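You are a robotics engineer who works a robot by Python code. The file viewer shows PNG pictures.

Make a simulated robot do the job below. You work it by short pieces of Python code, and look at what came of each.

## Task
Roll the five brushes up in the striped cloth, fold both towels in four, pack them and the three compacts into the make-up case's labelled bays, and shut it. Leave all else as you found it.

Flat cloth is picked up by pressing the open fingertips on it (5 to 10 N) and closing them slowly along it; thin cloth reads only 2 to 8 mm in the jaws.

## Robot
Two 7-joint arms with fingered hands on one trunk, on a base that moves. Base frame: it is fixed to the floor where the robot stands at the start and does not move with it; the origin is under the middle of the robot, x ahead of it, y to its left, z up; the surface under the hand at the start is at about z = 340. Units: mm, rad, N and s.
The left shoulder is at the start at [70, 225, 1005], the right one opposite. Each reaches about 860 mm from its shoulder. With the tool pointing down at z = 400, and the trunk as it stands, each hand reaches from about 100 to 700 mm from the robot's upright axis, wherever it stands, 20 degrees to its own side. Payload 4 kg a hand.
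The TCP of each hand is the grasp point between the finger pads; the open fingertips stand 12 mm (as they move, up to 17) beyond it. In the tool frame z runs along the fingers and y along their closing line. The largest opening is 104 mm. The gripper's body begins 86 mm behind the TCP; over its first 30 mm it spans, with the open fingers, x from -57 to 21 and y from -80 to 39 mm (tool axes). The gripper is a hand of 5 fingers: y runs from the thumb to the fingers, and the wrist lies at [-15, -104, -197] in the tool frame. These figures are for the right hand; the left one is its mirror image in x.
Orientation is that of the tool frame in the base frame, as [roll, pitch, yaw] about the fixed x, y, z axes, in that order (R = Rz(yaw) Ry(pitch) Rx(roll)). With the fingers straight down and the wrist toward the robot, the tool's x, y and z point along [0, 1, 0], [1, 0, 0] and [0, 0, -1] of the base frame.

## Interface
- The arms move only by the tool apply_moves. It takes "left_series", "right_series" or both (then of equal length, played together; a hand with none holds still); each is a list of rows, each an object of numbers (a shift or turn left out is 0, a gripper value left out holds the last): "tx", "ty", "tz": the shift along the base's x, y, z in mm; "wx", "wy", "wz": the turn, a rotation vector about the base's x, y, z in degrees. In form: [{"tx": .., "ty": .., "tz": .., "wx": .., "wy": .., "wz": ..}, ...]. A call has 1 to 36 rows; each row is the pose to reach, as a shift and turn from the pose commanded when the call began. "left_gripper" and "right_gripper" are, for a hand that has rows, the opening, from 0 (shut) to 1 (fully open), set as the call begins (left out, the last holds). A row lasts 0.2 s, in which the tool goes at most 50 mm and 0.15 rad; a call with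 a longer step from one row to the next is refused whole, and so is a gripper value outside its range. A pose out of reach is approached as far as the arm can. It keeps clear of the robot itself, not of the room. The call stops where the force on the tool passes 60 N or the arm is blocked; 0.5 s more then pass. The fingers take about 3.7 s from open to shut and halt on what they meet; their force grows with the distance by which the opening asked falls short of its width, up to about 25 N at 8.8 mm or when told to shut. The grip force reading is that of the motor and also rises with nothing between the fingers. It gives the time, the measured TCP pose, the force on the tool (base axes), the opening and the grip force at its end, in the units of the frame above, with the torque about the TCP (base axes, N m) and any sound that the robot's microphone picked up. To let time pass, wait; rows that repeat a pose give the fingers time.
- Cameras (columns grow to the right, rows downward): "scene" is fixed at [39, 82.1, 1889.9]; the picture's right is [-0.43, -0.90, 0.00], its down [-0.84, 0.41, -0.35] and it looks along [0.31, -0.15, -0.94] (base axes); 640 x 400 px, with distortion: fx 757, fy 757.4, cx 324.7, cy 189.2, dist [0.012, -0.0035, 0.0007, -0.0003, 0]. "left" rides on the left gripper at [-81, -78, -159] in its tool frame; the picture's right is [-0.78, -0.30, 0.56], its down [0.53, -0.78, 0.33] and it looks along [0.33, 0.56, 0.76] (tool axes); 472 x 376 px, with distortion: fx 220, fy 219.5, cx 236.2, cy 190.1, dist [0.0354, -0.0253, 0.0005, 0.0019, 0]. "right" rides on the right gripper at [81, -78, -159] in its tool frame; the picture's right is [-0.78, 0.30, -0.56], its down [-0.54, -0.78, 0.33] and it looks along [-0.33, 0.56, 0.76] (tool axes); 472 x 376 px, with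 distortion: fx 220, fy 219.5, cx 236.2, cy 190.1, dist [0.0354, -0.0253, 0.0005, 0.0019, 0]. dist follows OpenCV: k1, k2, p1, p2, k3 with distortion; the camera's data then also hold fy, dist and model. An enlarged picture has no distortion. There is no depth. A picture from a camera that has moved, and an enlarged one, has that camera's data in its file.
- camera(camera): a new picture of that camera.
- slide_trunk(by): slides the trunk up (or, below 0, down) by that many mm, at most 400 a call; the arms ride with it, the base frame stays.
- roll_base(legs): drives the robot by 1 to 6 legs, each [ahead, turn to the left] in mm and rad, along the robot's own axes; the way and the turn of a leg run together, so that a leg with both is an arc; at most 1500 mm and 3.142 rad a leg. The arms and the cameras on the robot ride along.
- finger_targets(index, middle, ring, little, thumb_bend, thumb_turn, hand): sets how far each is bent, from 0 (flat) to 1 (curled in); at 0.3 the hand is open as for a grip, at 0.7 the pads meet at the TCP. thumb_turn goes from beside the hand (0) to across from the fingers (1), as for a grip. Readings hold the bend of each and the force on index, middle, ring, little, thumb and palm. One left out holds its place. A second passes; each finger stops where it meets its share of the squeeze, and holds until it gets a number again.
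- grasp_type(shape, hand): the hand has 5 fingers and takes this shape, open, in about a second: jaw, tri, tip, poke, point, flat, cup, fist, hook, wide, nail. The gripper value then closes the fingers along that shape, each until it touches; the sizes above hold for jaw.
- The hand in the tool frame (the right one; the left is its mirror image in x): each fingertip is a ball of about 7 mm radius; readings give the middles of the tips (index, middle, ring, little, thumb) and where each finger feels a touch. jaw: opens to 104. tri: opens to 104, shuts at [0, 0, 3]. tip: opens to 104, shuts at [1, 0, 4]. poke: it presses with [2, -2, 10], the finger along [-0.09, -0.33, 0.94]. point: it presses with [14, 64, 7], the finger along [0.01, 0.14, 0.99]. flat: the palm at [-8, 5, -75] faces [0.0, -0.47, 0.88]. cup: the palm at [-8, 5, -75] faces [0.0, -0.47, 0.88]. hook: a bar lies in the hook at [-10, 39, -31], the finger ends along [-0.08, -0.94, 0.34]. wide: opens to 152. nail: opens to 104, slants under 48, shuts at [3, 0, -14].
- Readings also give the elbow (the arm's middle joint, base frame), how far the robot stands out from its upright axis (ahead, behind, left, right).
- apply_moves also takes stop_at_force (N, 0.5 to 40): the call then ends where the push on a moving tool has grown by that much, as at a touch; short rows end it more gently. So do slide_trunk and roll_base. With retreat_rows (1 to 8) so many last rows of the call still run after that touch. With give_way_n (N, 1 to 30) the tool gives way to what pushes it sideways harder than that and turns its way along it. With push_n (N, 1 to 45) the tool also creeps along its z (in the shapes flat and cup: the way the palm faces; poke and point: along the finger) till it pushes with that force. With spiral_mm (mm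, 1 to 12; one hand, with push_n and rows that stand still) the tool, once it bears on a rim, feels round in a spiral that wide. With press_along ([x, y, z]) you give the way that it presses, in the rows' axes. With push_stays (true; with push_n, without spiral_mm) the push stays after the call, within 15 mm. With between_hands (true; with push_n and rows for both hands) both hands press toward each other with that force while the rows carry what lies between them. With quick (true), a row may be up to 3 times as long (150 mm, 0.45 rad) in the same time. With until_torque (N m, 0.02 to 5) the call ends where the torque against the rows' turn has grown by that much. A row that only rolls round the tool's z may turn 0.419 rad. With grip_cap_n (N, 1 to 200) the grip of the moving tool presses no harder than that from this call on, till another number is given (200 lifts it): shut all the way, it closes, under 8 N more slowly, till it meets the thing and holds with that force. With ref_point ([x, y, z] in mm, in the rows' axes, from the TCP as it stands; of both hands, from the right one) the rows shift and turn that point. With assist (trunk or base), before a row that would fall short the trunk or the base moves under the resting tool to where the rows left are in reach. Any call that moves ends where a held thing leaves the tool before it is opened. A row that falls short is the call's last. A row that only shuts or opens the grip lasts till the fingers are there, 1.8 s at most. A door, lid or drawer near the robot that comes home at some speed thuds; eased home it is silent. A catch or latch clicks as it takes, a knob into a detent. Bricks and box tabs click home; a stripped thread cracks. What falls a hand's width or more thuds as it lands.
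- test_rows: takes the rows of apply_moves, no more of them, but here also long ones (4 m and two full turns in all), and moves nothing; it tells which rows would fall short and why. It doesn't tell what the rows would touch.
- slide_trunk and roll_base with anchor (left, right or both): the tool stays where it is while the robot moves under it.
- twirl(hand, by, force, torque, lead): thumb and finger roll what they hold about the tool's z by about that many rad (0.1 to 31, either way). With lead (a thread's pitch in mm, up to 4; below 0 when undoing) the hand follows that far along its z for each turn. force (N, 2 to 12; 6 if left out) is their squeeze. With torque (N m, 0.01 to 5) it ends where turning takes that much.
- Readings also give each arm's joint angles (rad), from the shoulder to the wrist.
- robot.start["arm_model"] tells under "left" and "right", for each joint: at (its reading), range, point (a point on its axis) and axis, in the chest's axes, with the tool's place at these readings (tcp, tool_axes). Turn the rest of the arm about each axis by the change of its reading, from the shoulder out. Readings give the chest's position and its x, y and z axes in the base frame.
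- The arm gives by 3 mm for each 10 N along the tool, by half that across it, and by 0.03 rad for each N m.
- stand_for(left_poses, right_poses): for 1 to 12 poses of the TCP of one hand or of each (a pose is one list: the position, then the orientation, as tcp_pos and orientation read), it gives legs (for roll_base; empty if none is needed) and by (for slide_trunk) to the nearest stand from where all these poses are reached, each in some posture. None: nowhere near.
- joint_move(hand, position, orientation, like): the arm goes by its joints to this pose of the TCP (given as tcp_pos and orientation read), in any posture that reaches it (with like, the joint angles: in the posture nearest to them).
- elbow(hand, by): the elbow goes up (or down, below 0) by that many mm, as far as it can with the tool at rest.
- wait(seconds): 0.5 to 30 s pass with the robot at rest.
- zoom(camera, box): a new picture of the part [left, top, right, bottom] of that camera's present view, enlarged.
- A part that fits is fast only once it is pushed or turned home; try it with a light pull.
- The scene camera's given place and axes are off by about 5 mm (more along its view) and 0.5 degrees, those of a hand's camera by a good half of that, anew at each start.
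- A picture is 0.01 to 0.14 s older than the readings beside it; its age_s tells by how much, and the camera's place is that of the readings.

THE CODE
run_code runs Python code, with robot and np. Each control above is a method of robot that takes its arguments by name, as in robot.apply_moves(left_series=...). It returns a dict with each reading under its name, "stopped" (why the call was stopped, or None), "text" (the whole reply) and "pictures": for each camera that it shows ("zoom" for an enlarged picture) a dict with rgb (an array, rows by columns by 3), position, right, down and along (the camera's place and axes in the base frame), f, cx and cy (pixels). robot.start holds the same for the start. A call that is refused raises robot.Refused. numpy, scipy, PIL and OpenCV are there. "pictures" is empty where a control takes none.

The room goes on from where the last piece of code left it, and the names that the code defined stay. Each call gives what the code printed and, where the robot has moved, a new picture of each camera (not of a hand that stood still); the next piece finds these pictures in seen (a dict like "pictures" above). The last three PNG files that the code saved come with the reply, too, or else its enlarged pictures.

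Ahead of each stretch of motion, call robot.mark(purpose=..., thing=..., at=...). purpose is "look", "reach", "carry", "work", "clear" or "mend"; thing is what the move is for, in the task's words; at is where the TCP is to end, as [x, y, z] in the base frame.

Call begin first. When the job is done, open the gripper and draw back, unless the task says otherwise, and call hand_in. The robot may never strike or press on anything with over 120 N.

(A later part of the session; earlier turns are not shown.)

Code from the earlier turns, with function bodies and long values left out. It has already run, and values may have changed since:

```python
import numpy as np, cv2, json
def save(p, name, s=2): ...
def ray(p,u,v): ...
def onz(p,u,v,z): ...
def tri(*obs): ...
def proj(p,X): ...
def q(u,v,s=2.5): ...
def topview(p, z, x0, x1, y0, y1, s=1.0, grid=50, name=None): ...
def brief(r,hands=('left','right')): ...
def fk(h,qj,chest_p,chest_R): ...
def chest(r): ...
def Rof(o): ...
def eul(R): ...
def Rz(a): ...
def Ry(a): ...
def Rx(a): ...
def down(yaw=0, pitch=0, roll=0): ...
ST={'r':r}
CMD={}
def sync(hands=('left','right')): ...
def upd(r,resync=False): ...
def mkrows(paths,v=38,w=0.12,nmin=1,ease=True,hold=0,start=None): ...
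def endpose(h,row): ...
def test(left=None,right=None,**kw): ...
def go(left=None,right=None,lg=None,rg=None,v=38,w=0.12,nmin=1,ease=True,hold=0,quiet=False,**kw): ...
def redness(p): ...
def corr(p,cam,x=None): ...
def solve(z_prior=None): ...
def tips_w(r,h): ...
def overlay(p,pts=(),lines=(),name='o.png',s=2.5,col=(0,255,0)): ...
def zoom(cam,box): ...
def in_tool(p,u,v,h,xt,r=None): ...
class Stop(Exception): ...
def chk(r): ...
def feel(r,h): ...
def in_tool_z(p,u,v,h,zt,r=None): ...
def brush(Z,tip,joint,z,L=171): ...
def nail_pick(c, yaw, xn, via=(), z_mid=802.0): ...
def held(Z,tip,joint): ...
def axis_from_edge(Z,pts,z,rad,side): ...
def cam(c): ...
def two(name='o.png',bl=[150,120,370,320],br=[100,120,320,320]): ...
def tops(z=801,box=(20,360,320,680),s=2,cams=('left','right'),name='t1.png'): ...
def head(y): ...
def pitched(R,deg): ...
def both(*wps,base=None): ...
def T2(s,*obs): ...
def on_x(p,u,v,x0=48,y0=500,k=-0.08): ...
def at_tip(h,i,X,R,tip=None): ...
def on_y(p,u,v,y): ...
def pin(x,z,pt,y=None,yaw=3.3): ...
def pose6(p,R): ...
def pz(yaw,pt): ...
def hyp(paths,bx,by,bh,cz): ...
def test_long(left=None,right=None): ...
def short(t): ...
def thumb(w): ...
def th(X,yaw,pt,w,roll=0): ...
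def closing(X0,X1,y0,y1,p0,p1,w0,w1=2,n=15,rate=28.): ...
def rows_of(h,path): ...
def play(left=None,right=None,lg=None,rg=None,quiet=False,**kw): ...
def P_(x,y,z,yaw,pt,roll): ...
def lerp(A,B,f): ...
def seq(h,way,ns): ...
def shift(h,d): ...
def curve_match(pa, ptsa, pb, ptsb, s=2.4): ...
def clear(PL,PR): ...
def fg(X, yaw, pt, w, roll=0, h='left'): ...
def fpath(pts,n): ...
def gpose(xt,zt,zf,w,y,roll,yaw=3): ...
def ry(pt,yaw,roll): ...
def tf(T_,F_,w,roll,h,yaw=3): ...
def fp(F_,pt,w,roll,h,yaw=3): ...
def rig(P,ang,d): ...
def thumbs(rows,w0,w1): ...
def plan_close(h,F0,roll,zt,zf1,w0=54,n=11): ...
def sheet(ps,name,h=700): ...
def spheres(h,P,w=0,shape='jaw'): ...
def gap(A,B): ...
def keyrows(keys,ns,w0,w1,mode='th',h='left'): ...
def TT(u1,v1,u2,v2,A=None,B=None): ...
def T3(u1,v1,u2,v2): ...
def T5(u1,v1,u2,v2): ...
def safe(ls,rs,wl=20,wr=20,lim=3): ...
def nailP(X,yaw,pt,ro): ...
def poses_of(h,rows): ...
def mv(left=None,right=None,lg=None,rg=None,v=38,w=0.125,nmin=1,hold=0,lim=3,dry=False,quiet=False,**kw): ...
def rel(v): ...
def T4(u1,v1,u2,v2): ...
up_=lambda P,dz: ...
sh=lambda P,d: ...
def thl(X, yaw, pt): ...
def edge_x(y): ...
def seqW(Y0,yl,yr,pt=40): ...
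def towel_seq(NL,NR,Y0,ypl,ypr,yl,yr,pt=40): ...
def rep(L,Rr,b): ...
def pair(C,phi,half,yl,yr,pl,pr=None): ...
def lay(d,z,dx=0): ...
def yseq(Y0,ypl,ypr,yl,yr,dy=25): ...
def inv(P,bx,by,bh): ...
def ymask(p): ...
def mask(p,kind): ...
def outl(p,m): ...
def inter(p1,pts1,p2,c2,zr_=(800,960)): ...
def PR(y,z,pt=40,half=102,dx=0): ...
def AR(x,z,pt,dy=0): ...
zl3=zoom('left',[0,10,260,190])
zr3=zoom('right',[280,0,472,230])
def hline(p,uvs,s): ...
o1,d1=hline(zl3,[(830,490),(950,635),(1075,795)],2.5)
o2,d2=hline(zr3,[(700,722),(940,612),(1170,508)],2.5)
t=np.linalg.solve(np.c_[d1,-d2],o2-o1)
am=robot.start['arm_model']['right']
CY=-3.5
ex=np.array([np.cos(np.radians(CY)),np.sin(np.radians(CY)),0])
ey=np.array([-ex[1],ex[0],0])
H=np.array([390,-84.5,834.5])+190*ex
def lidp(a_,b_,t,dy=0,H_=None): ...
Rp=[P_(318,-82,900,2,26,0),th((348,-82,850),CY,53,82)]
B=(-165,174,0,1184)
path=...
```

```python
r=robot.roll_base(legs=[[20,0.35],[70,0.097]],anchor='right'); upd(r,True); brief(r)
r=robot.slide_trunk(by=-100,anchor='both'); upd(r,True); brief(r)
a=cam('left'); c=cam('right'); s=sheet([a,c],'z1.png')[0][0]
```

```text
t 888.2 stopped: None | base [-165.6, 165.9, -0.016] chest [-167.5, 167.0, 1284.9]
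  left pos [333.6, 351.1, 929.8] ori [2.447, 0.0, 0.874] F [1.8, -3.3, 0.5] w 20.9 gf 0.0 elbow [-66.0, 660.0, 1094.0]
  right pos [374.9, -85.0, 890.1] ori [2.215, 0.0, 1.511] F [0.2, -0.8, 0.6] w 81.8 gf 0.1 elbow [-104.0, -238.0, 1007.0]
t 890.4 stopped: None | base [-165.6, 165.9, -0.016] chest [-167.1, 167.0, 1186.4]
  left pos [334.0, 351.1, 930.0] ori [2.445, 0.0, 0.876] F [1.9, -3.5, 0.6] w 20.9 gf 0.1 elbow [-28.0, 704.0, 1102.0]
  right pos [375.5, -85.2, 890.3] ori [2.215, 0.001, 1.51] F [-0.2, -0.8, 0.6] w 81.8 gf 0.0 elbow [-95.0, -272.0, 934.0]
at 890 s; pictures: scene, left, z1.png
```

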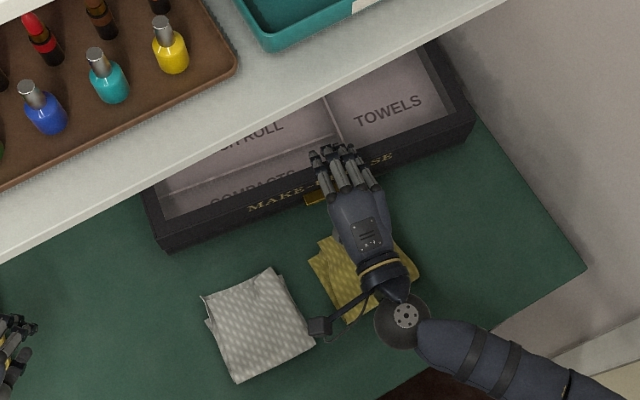

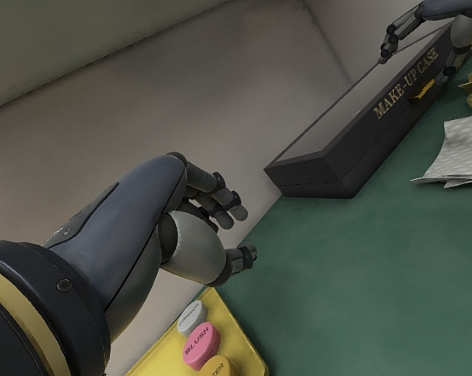

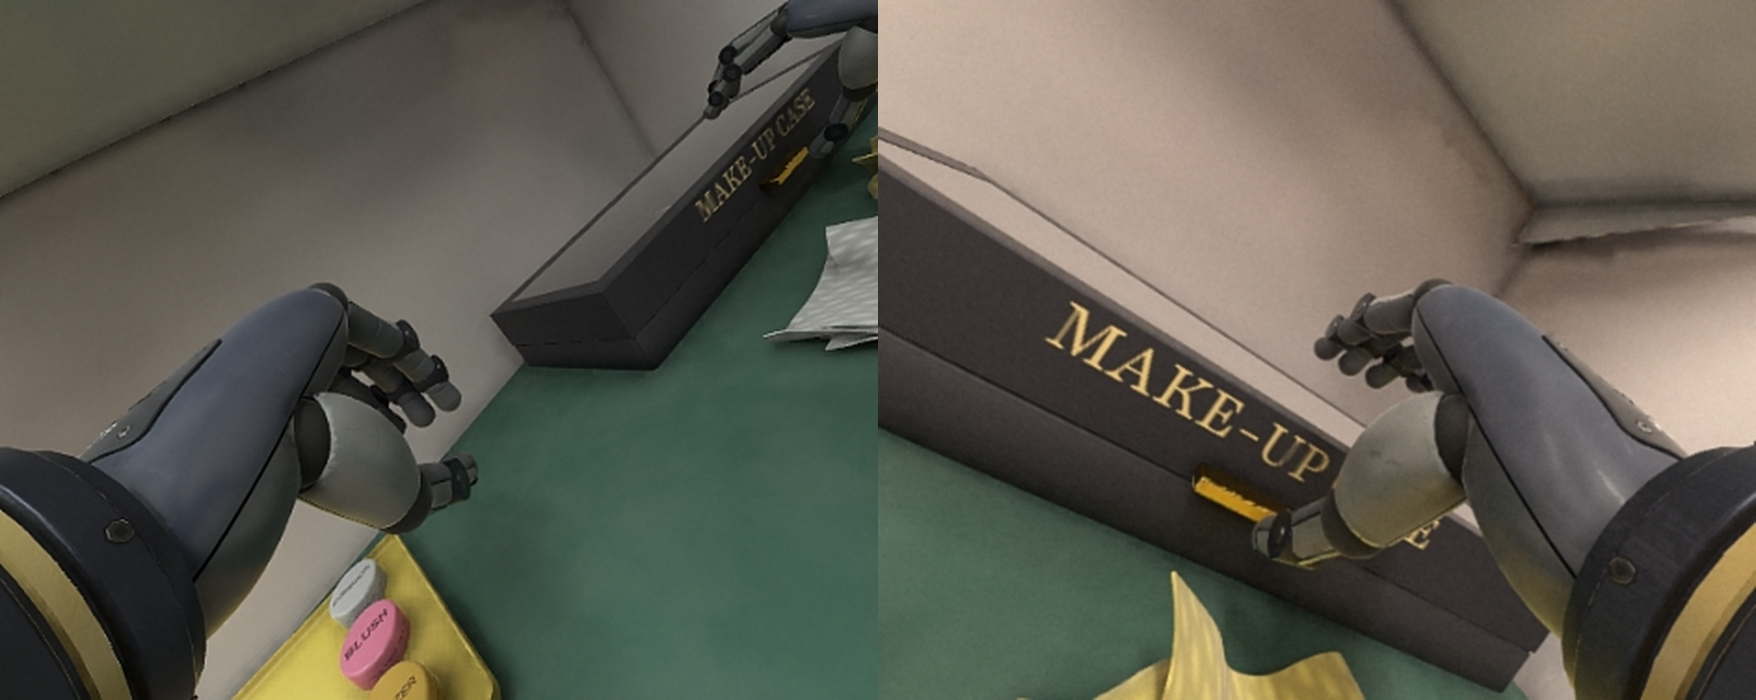

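```python
zl=zoom('left',[390,30,472,110]); zr=zoom('right',[150,230,260,320]); print(sheet([zl,zr],'z1.png',h=700))
print(tips_w(r,'right').round(1))
```

```text
([1.8617021276595744, 1.8617021276595744], [878, 878])
[[ 407.9  -80.   926.1]
 [ 406.8  -98.   926.3]
 [ 402.6 -114.8  929.3]
 [ 391.  -128.5  939.1]
 [ 347.9  -83.7  850. ]]
at 890 s; pictures: z1.png
```

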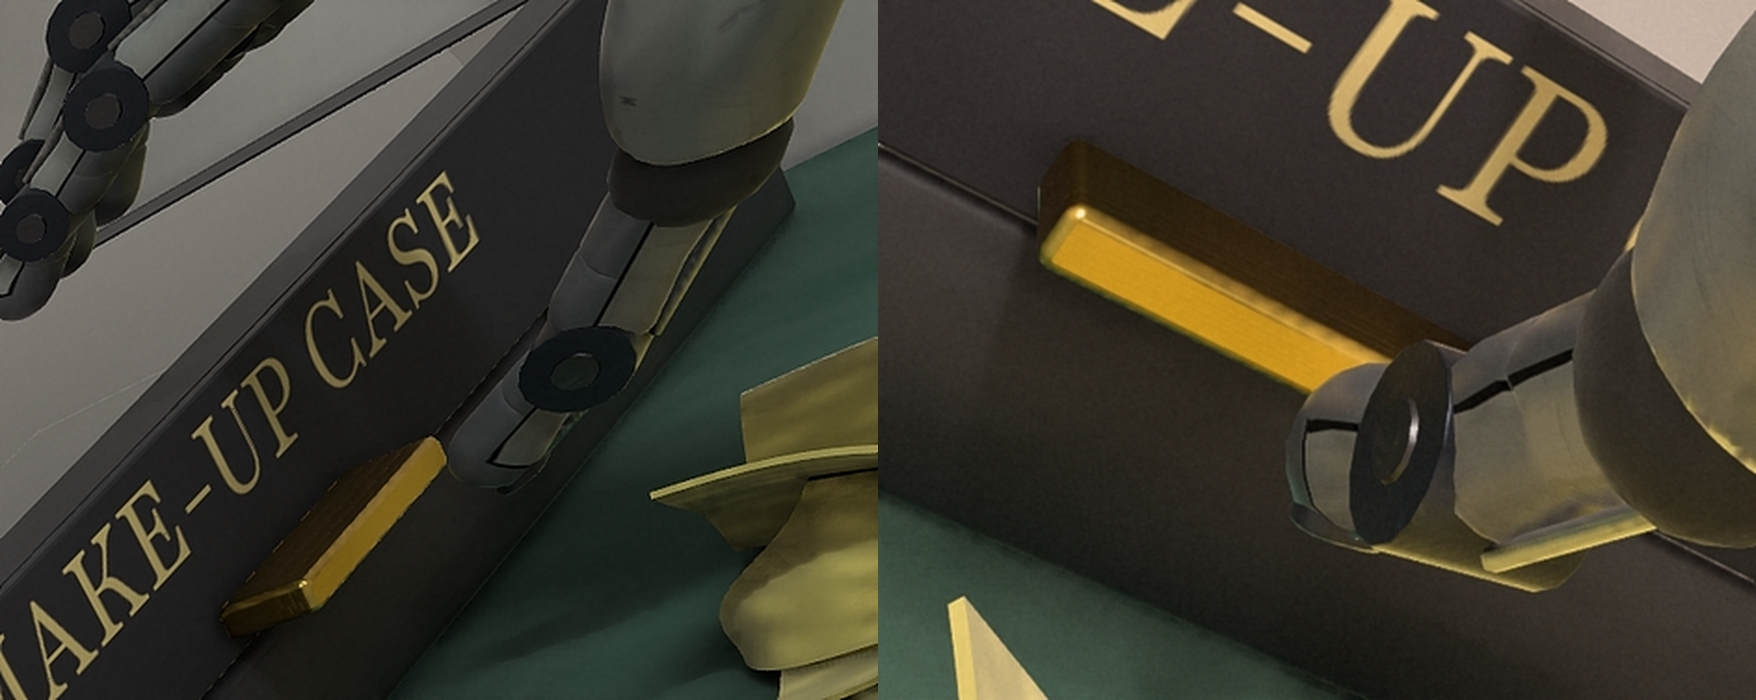

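```python
S=1.8617
def TT(u1,v1,u2,v2,p1=None,p2=None): 
    X,e=tri((p1 or zl,*q(u1,v1,S)),(p2 or zr,*q(u2-878,v2,S))); return X.round(1),e
print('tab FL top',TT(303,583,1080,213)); print('tab FL bot',TT(316,610,1045,262)); print('tab BL top',TT(224,606,1078,143))
print('thumb IP disc',TT(577,370,1398,438)); 
def ony(p,u,v,y): o,d=ray(p,*q(u,v,S)); return (o+d*(y-o[1])/d[1]).round(1)
for uv in ((485,450),(577,370),(690,160),(545,310),(605,195),(465,415),(600,130)): print(uv,ony(zl,*uv,-84))
print('towel corner',TT(652,496,958,600))
```

```text
tab FL top (array([374.5, -54.9, 845.5]), [0.8, 0.8])
tab FL bot (array([374.7, -55. , 839. ]), [0.9, 0.9])
tab BL top (array([388.8, -55.1, 846.6]), [0.5, 0.5])
thumb IP disc (array([331.5, -74.9, 858.7]), [0.9, 0.9])
(485, 450) [351.7 -84.  847. ]
(577, 370) [334.7 -84.  855. ]
(690, 160) [310.5 -84.  882.4]
(545, 310) [335.3 -84.  868.4]
(605, 195) [321.8 -84.  883.5]
(465, 415) [352.2 -84.  855.4]
(600, 130) [319.2 -84.  894.6]
towel corner (array([317.8, -44. , 841.4]), [1.0, 1.0])
at 890 s; pictures: none, as the robot has not moved
```

```python
H=np.array([388,-85,834.5])+190*ex
Rp=[th((357,-84,828),CY,54,82),th((368,-84.3,822.5),CY,55,82),th((378.5,-84.6,822),CY,55,82)]
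r=mv(right=Rp,v=12,quiet=True); feel(r,'right'); print(tips_w(r,'right')[4].round(1),r['right_contact_force'])
robot.mark(purpose='work',thing='make-up case lid',at=list(th(lidp(199,-9,10),CY,55,82)[0].round()))
Rr=[th(lidp(199,-9,t),CY,55,82) for t in (0,1.5,3.5,6,8,10)]
r=play(right=Rr,stop_at_force=12); feel(r,'right'); print(tips_w(r,'right')[4].round(1)); print(r['text'][:200]); print([l for l in r['text'].split('\n') if 'sound' in l or 'hear' in l])
zl=zoom('left',[240,0,472,220]); c=cam('right'); sheet([zl,c],'z1.png')
```

```text
rows 6 gap 320 zmin {'right': 815} reach True
  forces [0.1, 0.0, 0.1, 0.0, 0.0, 0.0] touch None w 81.8 gf 0.0
[377.3 -84.4 822.2] [-0.9, -1.8, 1.7]
t 893.9 stopped: None | base [-165.6, 165.9, -0.016] chest [-167.0, 166.9, 1185.4]
  right pos [405.9, -86.1, 901.2] ori [2.183, -0.003, 1.51] F [-2.1, -2.4, -1.5] w 82.9 gf 0.0 elbow [-72.0, -263.0, 926.9]
  forces [0.0, 0.0, 0.0, 0.1, 1.3, 0.0] touch [None, None, None, None, [0.4, -42.3, -10.2]] w 82.9 gf 0.0
[379.6 -84.5 860.1]
t: 893.9
left_tcp_pos: [334.2, 351.1, 929.6]
left_orientation: [2.447, 0.0, 0.876]
left_contact_force: [1.7, -3.5, 0.6]
left_moment: [0.35, 0.36, 0.15]
left_width: 20.9
left_grasp_force: 0.0
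left_shap
[]
at 894 s; pictures: scene, right, z1.png
```

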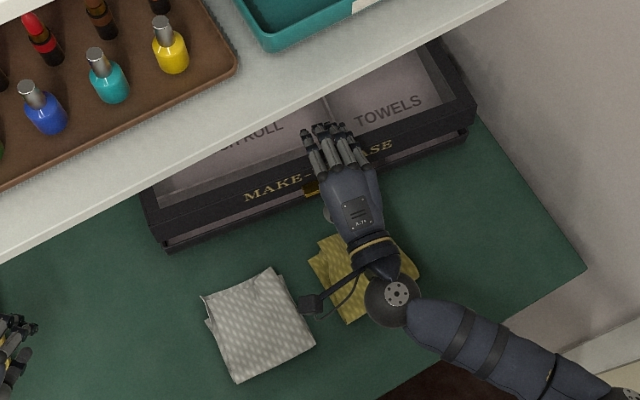

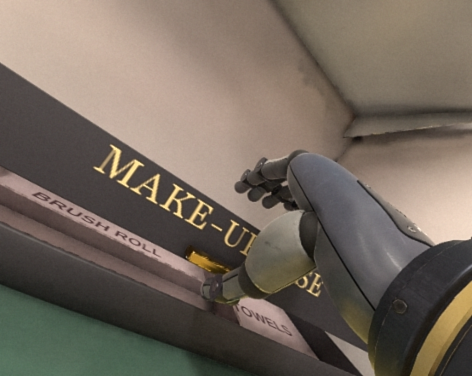

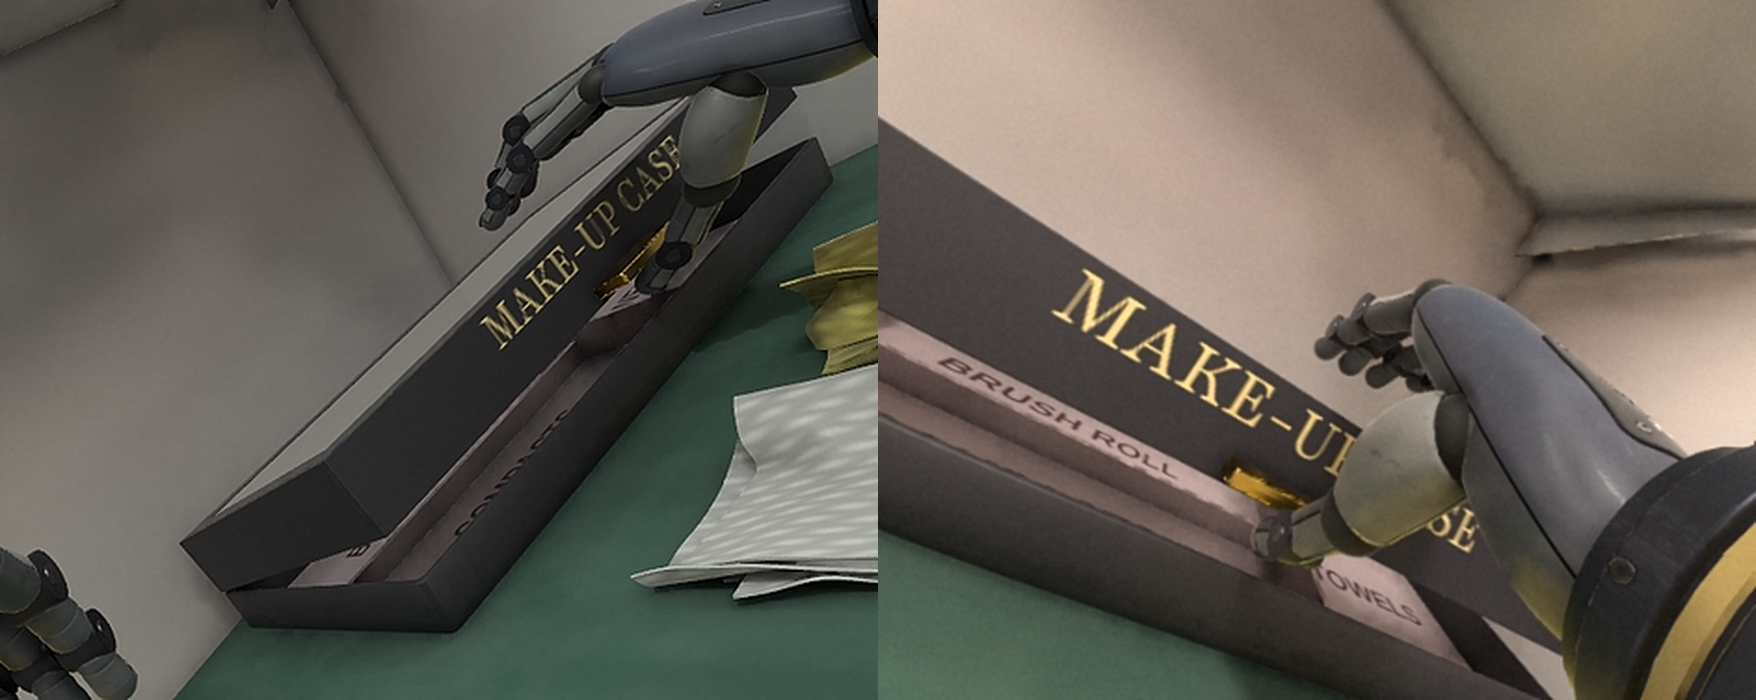

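```python
robot.mark(purpose='work',thing='make-up case lid',at=list(th(lidp(195,-8,45),CY,55,60)[0].round()))
ts=[14,19,24,29,34,38,42,45]; ws=[max(60,82-4*(i+1)) for i in range(8)]
Rr=[th(lidp(197 if t<20 else 195,-8,t),CY,55,w) for t,w in zip(ts,[70,60,60,60,60,60,60,60])]
print(test_long(right=Rr))
r=play(right=Rr,rg=60/104,stop_at_force=8); feel(r,'right'); print(tips_w(r,'right')[4].round(1))
zl=zoom('left',[240,0,472,220]); c=cam('right'); sheet([zl,c],'z1.png')
zl2=zoom('left',[235,130,365,215]); save(zl2,'z2.png',2)
```

```text
every row is in reach
t 898.7 stopped: None | base [-165.6, 165.9, -0.016] chest [-167.0, 167.0, 1184.7]
  right pos [452.9, -89.0, 998.4] ori [2.183, -0.003, 1.51] F [-2.0, -1.5, -0.3] w 59.0 gf 0.0 elbow [-5.0, -282.0, 960.0]
  forces [0.0, 0.1, 0.0, 0.1, 0.7, 0.0] touch [None, None, None, None, [-0.3, -31.4, 6.9]] w 59.0 gf 0.0
[434.  -87.3 965.4]
at 899 s; pictures: scene, right, z1.png, z2.png
```

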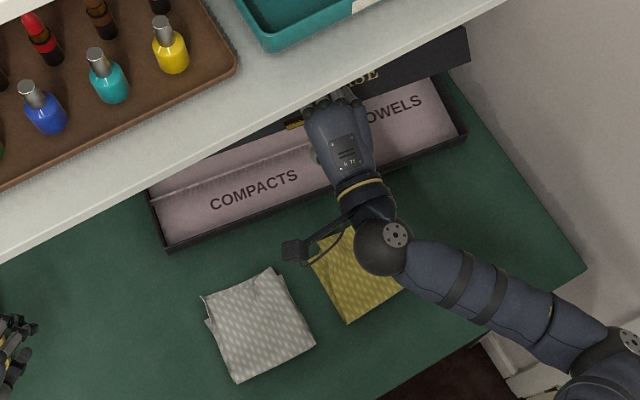

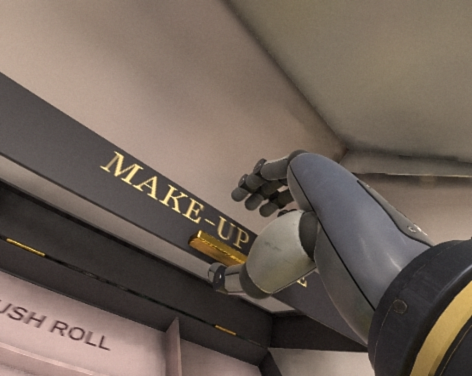

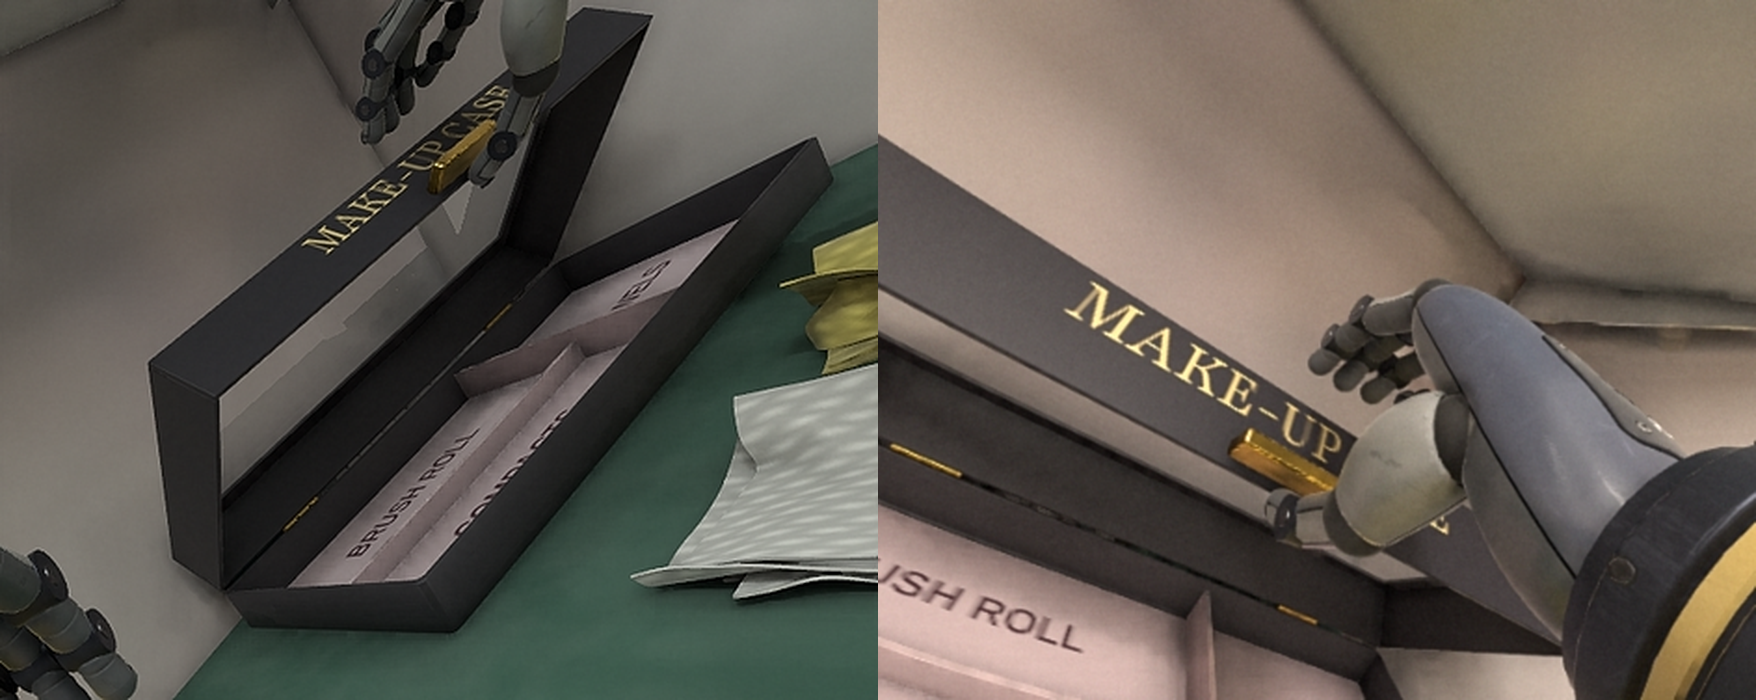

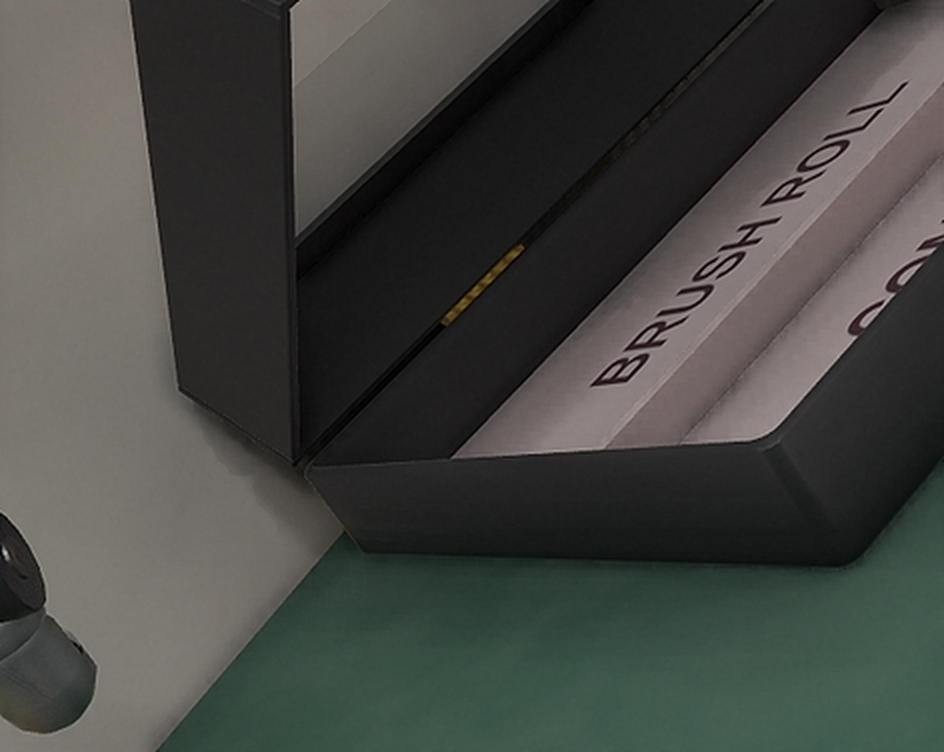

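```python
def onplane(p,u,v,P0,n): o,d=ray(p,u,v); return o+d*((np.array(P0)-o)@n)/(d@n)
PL=np.array([405,160.2,834.5])
for nm,uv in (('lid back top',(180,390)),('lid back bottom',(295,464)),('base back top',(310,467)),('base back bottom',(365,552)),('base front top',(768,442)),('base front bottom',(850,566))):
    print(nm,onplane(zl2,*q(*uv,2),PL,ey).round(1))
for nm,uv in (('lid front top',(149,362)),('lid front bottom',(219,398))): print(nm,onplane(zl,*q(*uv,S),PL,ey).round(1))
print('base front bottom onz',onz(zl2,*q(850,566,2),799.5), onz(zl2,*q(365,552,2),799.5))
print('table back',onz(zl2,*q(158,750,2),799.5),onz(zl2,*q(342,532,2),799.5))
a=cam('left'); print('shelf/wall',onz(a,*q(2,197,S),1249),onz(a,*q(430,0,S),1249))
```

```text
lid back top [628.1 146.6 870.9]
lid back bottom [592.  148.8 836.5]
base back top [584.6 149.2 835. ]
base back bottom [590.1 148.9 798.7]
base front top [402.7 160.3 834.8]
base front bottom [402.9 160.3 799.5]
lid front top [ 488.2  155.1 1001.9]
lid front bottom [453.6 157.2 964.8]
base front bottom onz [402.9 160.4 799.5] [588.3 149.9 799.5]
table back [603.  242.6 799.5] [612.3 138.9 799.5]
shelf/wall [ 606.3  440.2 1249. ] [ 660.1 -109.7 1249. ]
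at 899 s; pictures: none, as the robot has not moved
```

```python
robot.mark(purpose='work',thing='make-up case lid',at=list(th(lidp(191,-8,60),CY,48,20)[0].round()))
N=8; Rr=[]
for i in range(N):
    f=(i+1)/N; w=max(20,60-6.5*(i+1))
    Rr.append(th(lidp(195-4*f,-8,45+15*f),CY,55-7*f,w))
r=play(right=Rr,rg=20/104,stop_at_force=6); feel(r,'right'); print(tips_w(r,'right').round(1))
zl=zoom('left',[220,0,472,220]); c=cam('right'); sheet([zl,c],'z1.png')
zl2=zoom('left',[235,130,365,215]); save(zl2,'z2.png',2)
```

```text
t 900.9 stopped: None | base [-165.6, 165.9, -0.016] chest [-167.8, 166.8, 1184.8]
  right pos [483.5, -90.6, 1011.6] ori [2.304, -0.001, 1.509] F [-4.7, -1.9, 3.4] w 16.5 gf 4.6 elbow [36.0, -282.0, 982.0]
  forces [2.3, 0.6, 1.5, 0.1, 5.1, 0.1] touch [[5.6, 5.6, 1.3], [-11.1, 5.0, 1.0], [-28.7, 5.8, -1.4], None, [1.1, -8.8, 6.7]] w 16.5 gf 4.6
[[ 492.9  -85.2 1016.8]
 [ 492.7 -102.2 1018. ]
 [ 490.2 -119.  1018.5]
 [ 478.3 -133.2 1027.3]
 [ 476.7  -89.4 1002.8]]
at 901 s; pictures: scene, right, z1.png, z2.png
```

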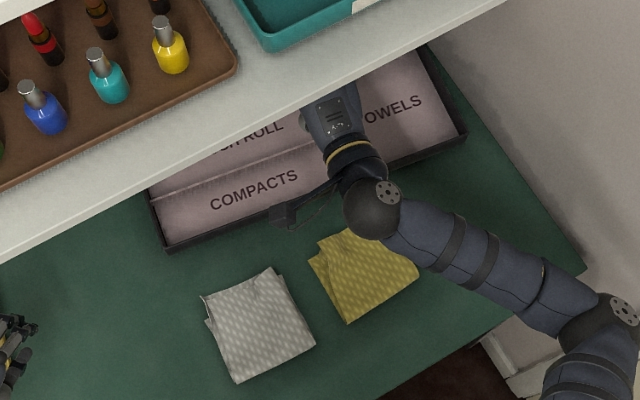

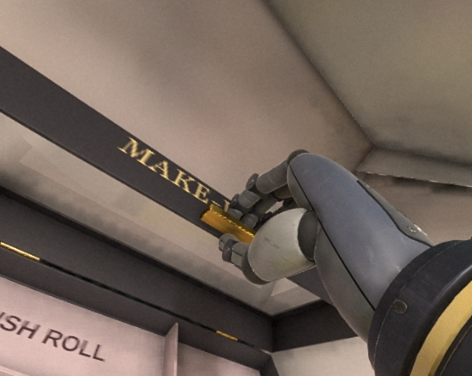

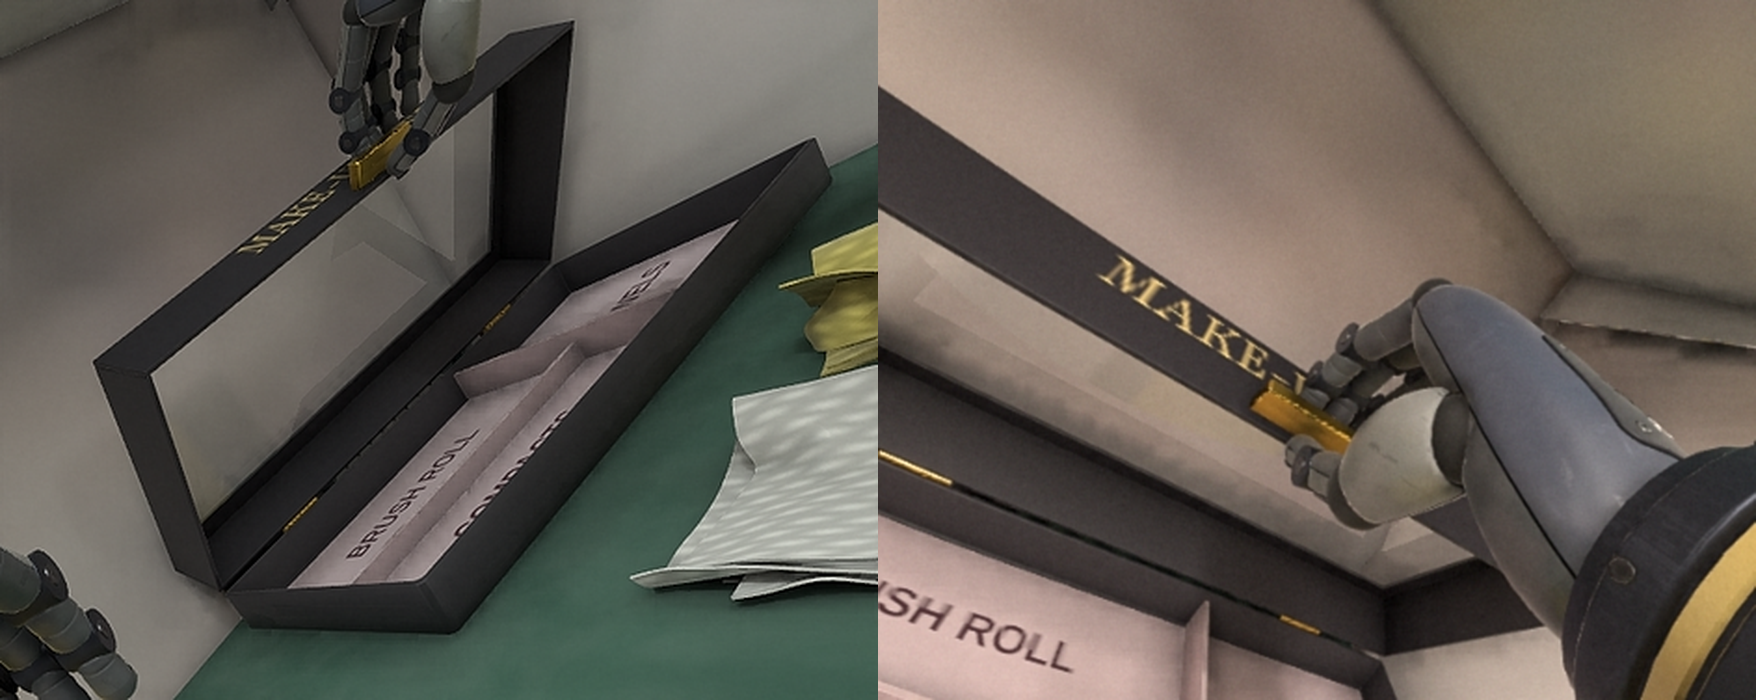

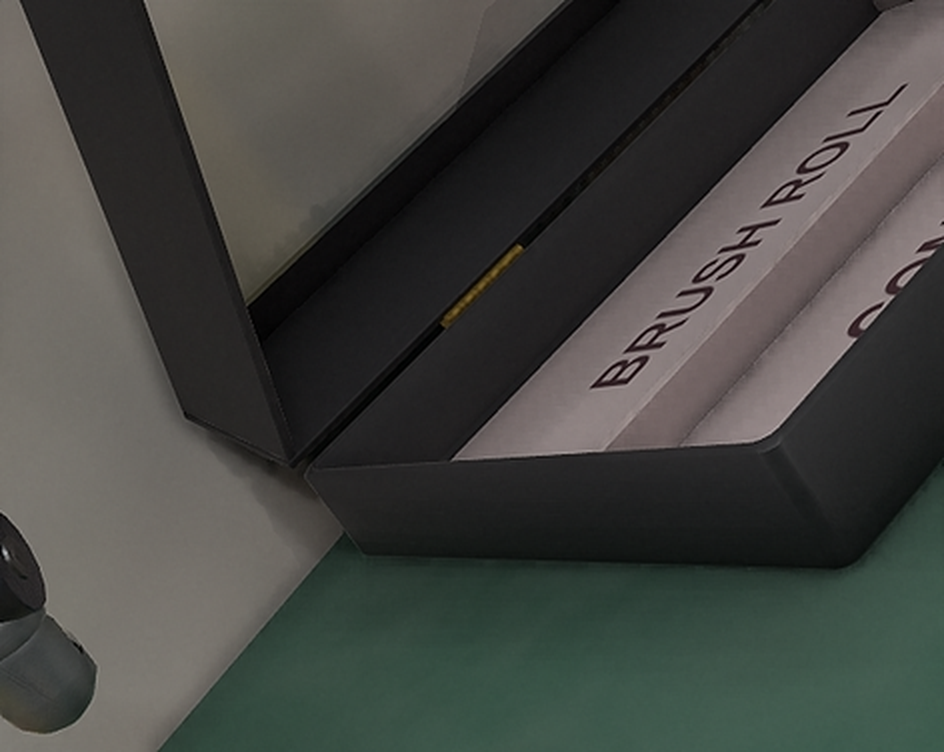

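```python
print('lid back top',onplane(zl2,*q(185,415,2),PL,ey).round(1))
H=np.array([388,-85,835])+188*ex
print(lidp(189,-8,60))
robot.mark(purpose='work',thing='make-up case lid',at=list(th(lidp(189,-8,80),CY,31,17)[0].round()))
N=6; Rr=[th(lidp(189.5,-7.5,60+20*(i+1)/N),CY,48-17*(i+1)/N,18) for i in range(N)]
print(test_long(right=Rr))
r=play(right=Rr,stop_at_force=6); feel(r,'right'); print(tips_w(r,'right').round(1))
zl=zoom('left',[200,0,452,220]); c=cam('right'); sheet([zl,c],'z1.png')
zl2=zoom('left',[235,130,365,215]); save(zl2,'z2.png',2)
```

```text
lid back top [636.8 146.  861.4]
[474.4 -90.3 994.7]
every row is in reach
t 904.0 stopped: None | base [-165.6, 165.9, -0.016] chest [-167.5, 167.4, 1185.0]
  right pos [547.7, -94.7, 1033.7] ori [2.599, -0.001, 1.505] F [-2.4, -0.7, 5.4] w 12.3 gf 0.8 elbow [116.0, -261.0, 1038.0]
  forces [0.0, 3.7, 0.9, 0.0, 0.9, 0.0] touch [None, [-9.7, 8.2, 11.1], [-27.9, 3.8, -2.0], None, [-0.3, -11.8, 6.3]] w 12.3 gf 0.8
[[ 558.2  -89.4 1036.1]
 [ 556.9 -106.7 1035.9]
 [ 554.4 -122.9 1038.8]
 [ 544.5 -137.7 1048. ]
 [ 534.2  -93.6 1021.8]]
at 904 s; pictures: scene, right, z1.png, z2.png
```

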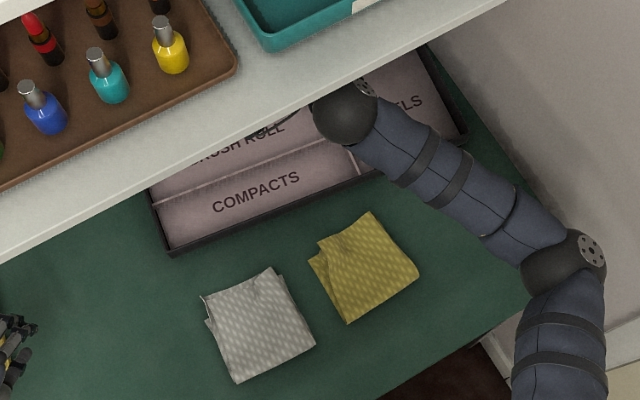

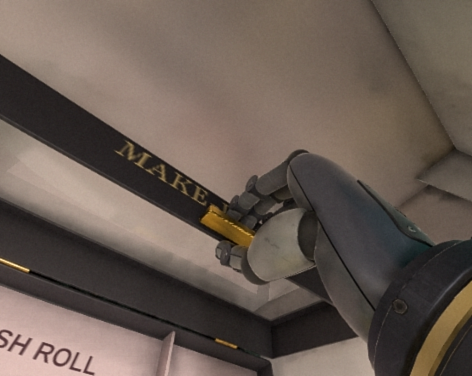

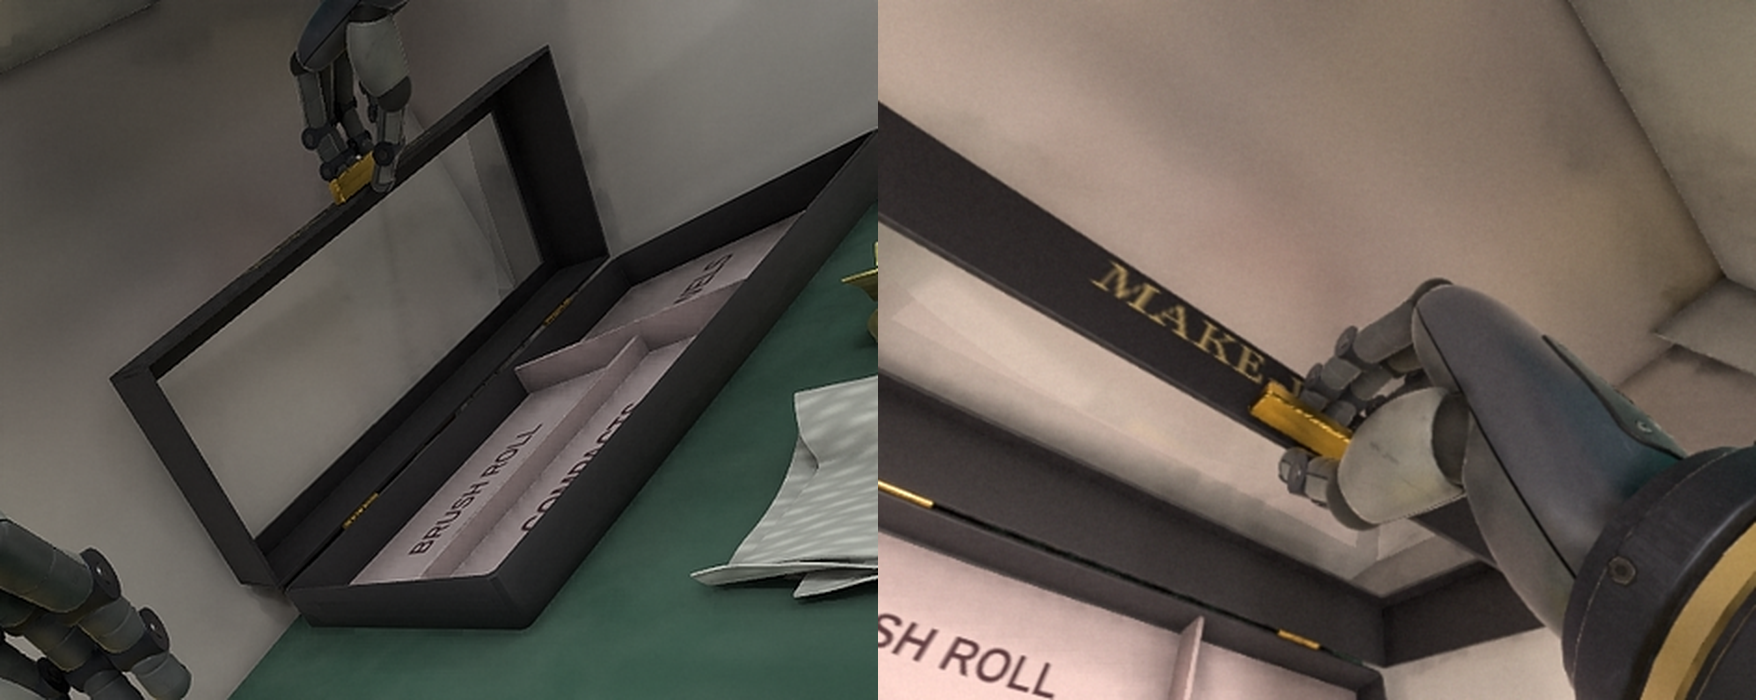

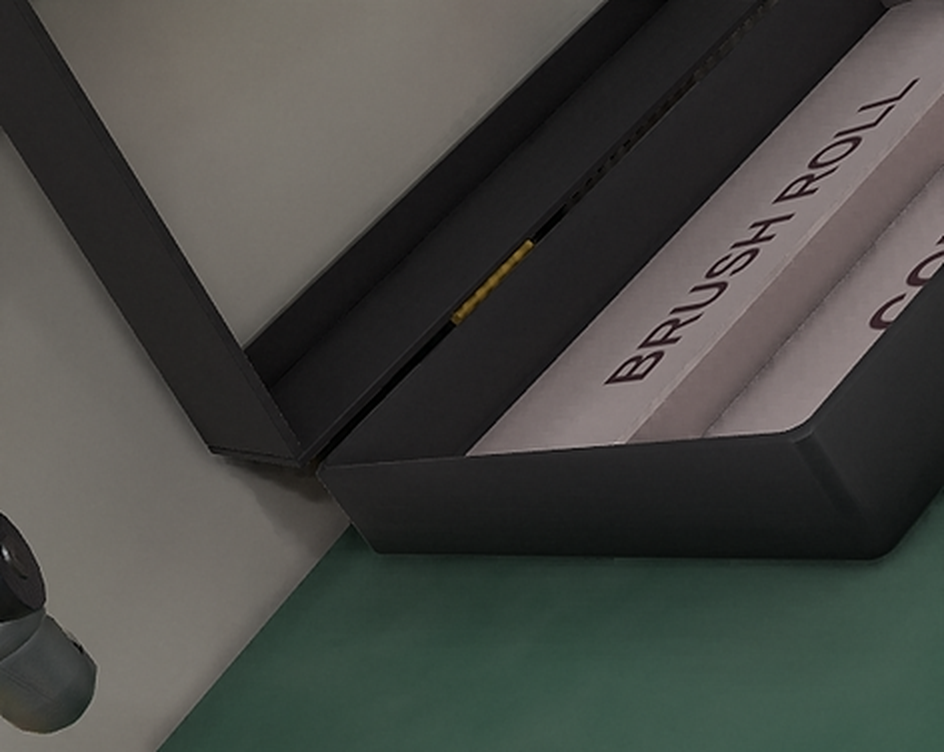

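```python
print('case FL',onz(zl2,*q(885,557,2),799.5),'BL',onz(zl2,*q(378,552,2),799.5))
T0=tips_w(r,'right')[4]
robot.mark(purpose='work',thing='make-up case lid',at=[575,-96,1036])
Rr,_=keyrows([(T0,CY,31,0),((549,-94.5,1025.5),CY,28,0),((563,-95.5,1026.5),CY,25,0)],[2,2],14,14)
r=play(right=Rr,stop_at_force=6); feel(r,'right'); print(tips_w(r,'right').round(1))
zl=zoom('left',[180,0,432,220]); c=cam('right'); sheet([zl,c],'z1.png')
zl2=zoom('left',[235,130,365,215]); save(zl2,'z2.png',2)
```

```text
case FL [396.  157.7 799.5] BL [581.7 150.1 799.5]
t 905.6 stopped: None | base [-165.6, 165.9, -0.016] chest [-167.1, 167.0, 1185.0]
  right pos [574.3, -95.8, 1035.5] ori [2.709, 0.0, 1.513] F [-1.7, -1.2, 2.9] w 12.1 gf 0.6 elbow [144.0, -242.0, 1057.0]
  forces [0.2, 0.8, 0.6, 0.0, 0.5, 0.0] touch [None, [-9.0, 9.2, 10.6], [-27.0, 5.4, -1.9], None, [-0.1, -10.5, 5.5]] w 12.1 gf 0.6
[[ 585.4  -91.1 1036. ]
 [ 584.2 -108.1 1036.3]
 [ 582.9 -123.6 1039.1]
 [ 573.  -138.9 1049.8]
 [ 559.5  -94.7 1025.1]]
at 906 s; pictures: scene, right, z1.png, z2.png
```

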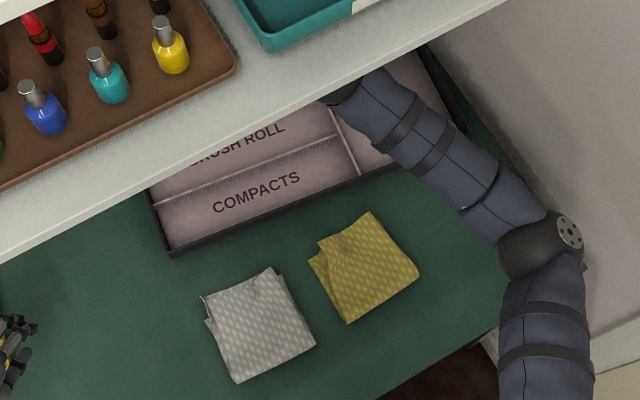

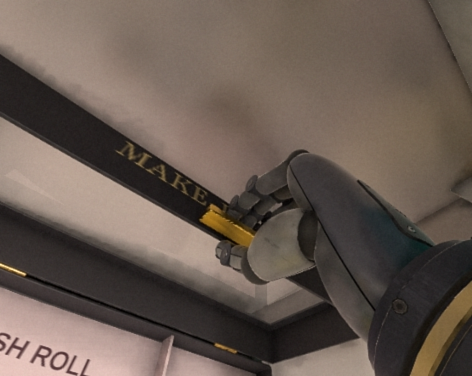

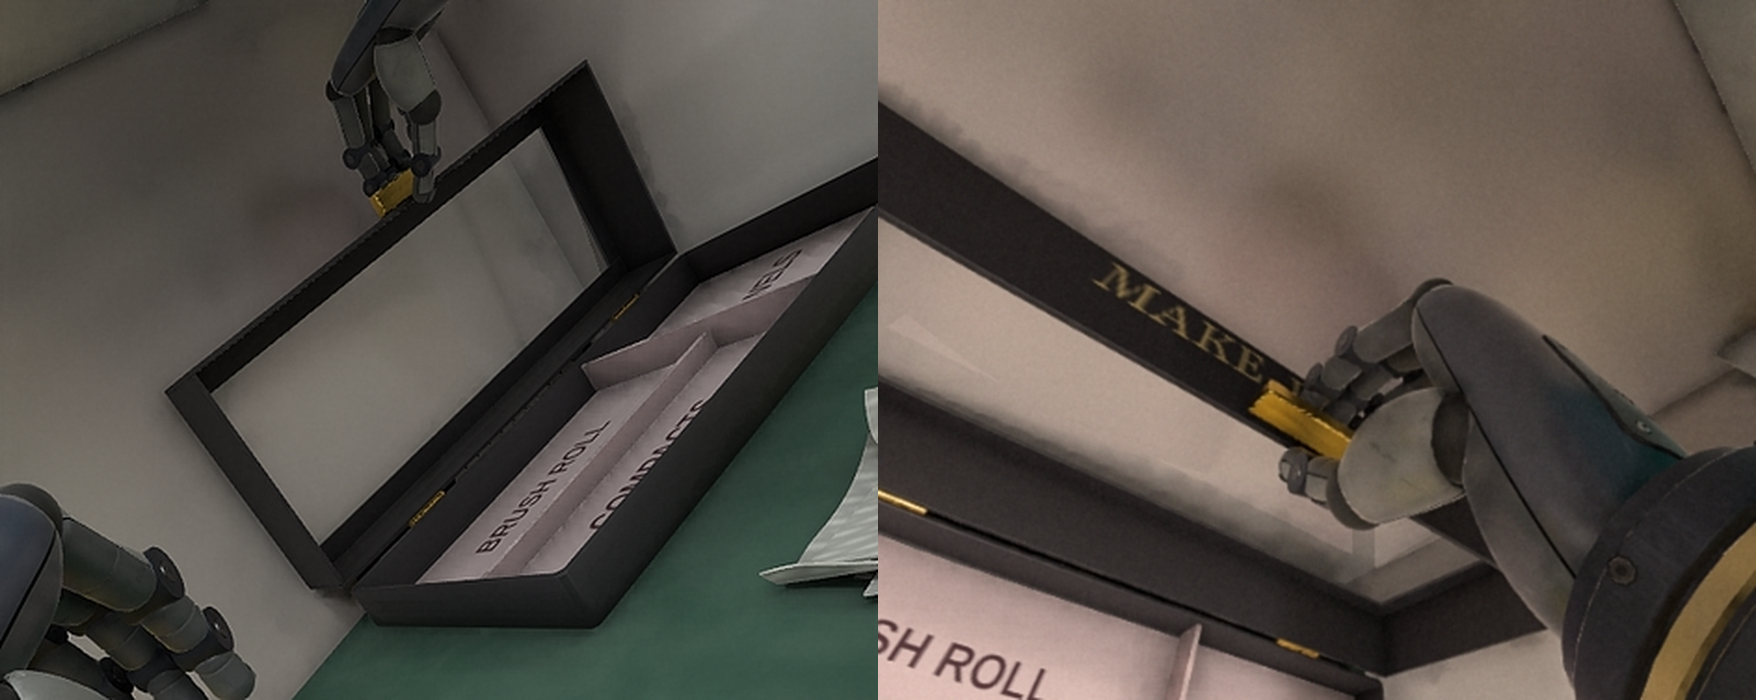

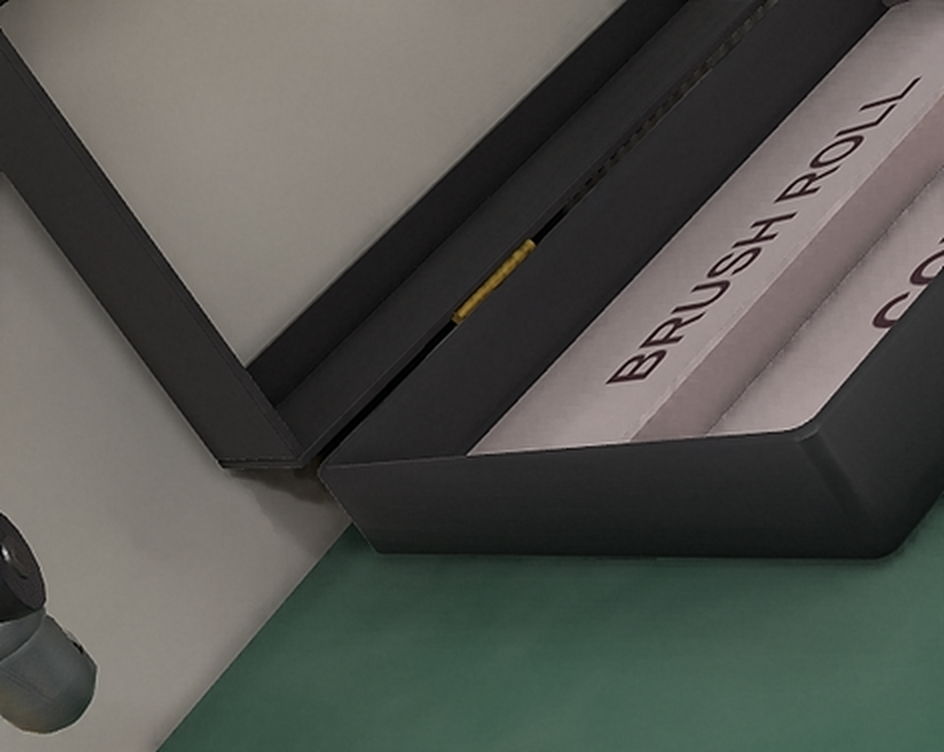

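```python
robot.mark(purpose='clear',thing='make-up case lid',at=[520,-96,1060])
P0=CMD['right']
Rr=[sh(P0,(0,0,1)),sh(P0,(0,0,3)),(P0[0]+[-1,0,12],down(CY,28,0)),(P0[0]+[-3,0,22],down(CY,32,0)),(P0[0]+[-12,0,26],down(CY,35,0)),(P0[0]+[-34,0,26],down(CY,38,0))]
for P in Rr: S_=spheres('right',P,26); print(round((S_[:,2]+S_[:,3]).max()),end=' ')
r=play(right=Rr,rg=28/104,quiet=True); feel(r,'right')
robot.mark(purpose='reach',thing='compact (bronzer)',at=[372,457,890])
r=mv(right=[P_(470,-102,1040,CY,44,0),P_(335,-125,935,0,50,0)],left=[P_(350,410,925,-55,26,0),P_(372,457,892,-72,12,0)],v=34)
r=robot.grasp_type(shape='tri',hand='left'); upd(r); print(r['left_fingertips'],r['left_bend'],r['left_width'])
a=cam('left'); c=cam('right'); s=sheet([a,c],'z1.png')[0][0]
topview(a,822,320,580,380,560,3.5,name='t1.png');
```

```text
1221 1223 1223 1219 1213 1203   forces [0.0, 0.1, 0.0, 0.0, 0.0, 0.0] touch None w 27.7 gf 0.1
rows 10 gap 359 zmin {'left': 878, 'right': 910} reach True
t 910.4 stopped: None | base [-165.6, 165.9, -0.016] chest [-167.1, 166.9, 1184.4]
  left pos [371.7, 456.7, 891.4] ori [2.934, 0.002, 0.317] F [-0.5, -1.1, -0.3] w 20.9 gf 0.1 elbow [51.0, 683.0, 1131.0]
  right pos [335.0, -124.9, 934.5] ori [2.272, 0.0, 1.573] F [-0.2, -0.5, 2.4] w 27.7 gf 0.0 elbow [-116.0, -343.0, 1017.0]
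[[-7.0, 54.4, 4.6], [8.8, 57.7, 4.7], [23.8, -7.3, -53.3], [36.4, -9.3, -56.5], [0.1, -58.9, 2.1]] [0.32, 0.31, 0.93, 0.93, 0.33, 0.97] 97.9
at 911 s; pictures: scene, right, left, z1.png, t1.png
```

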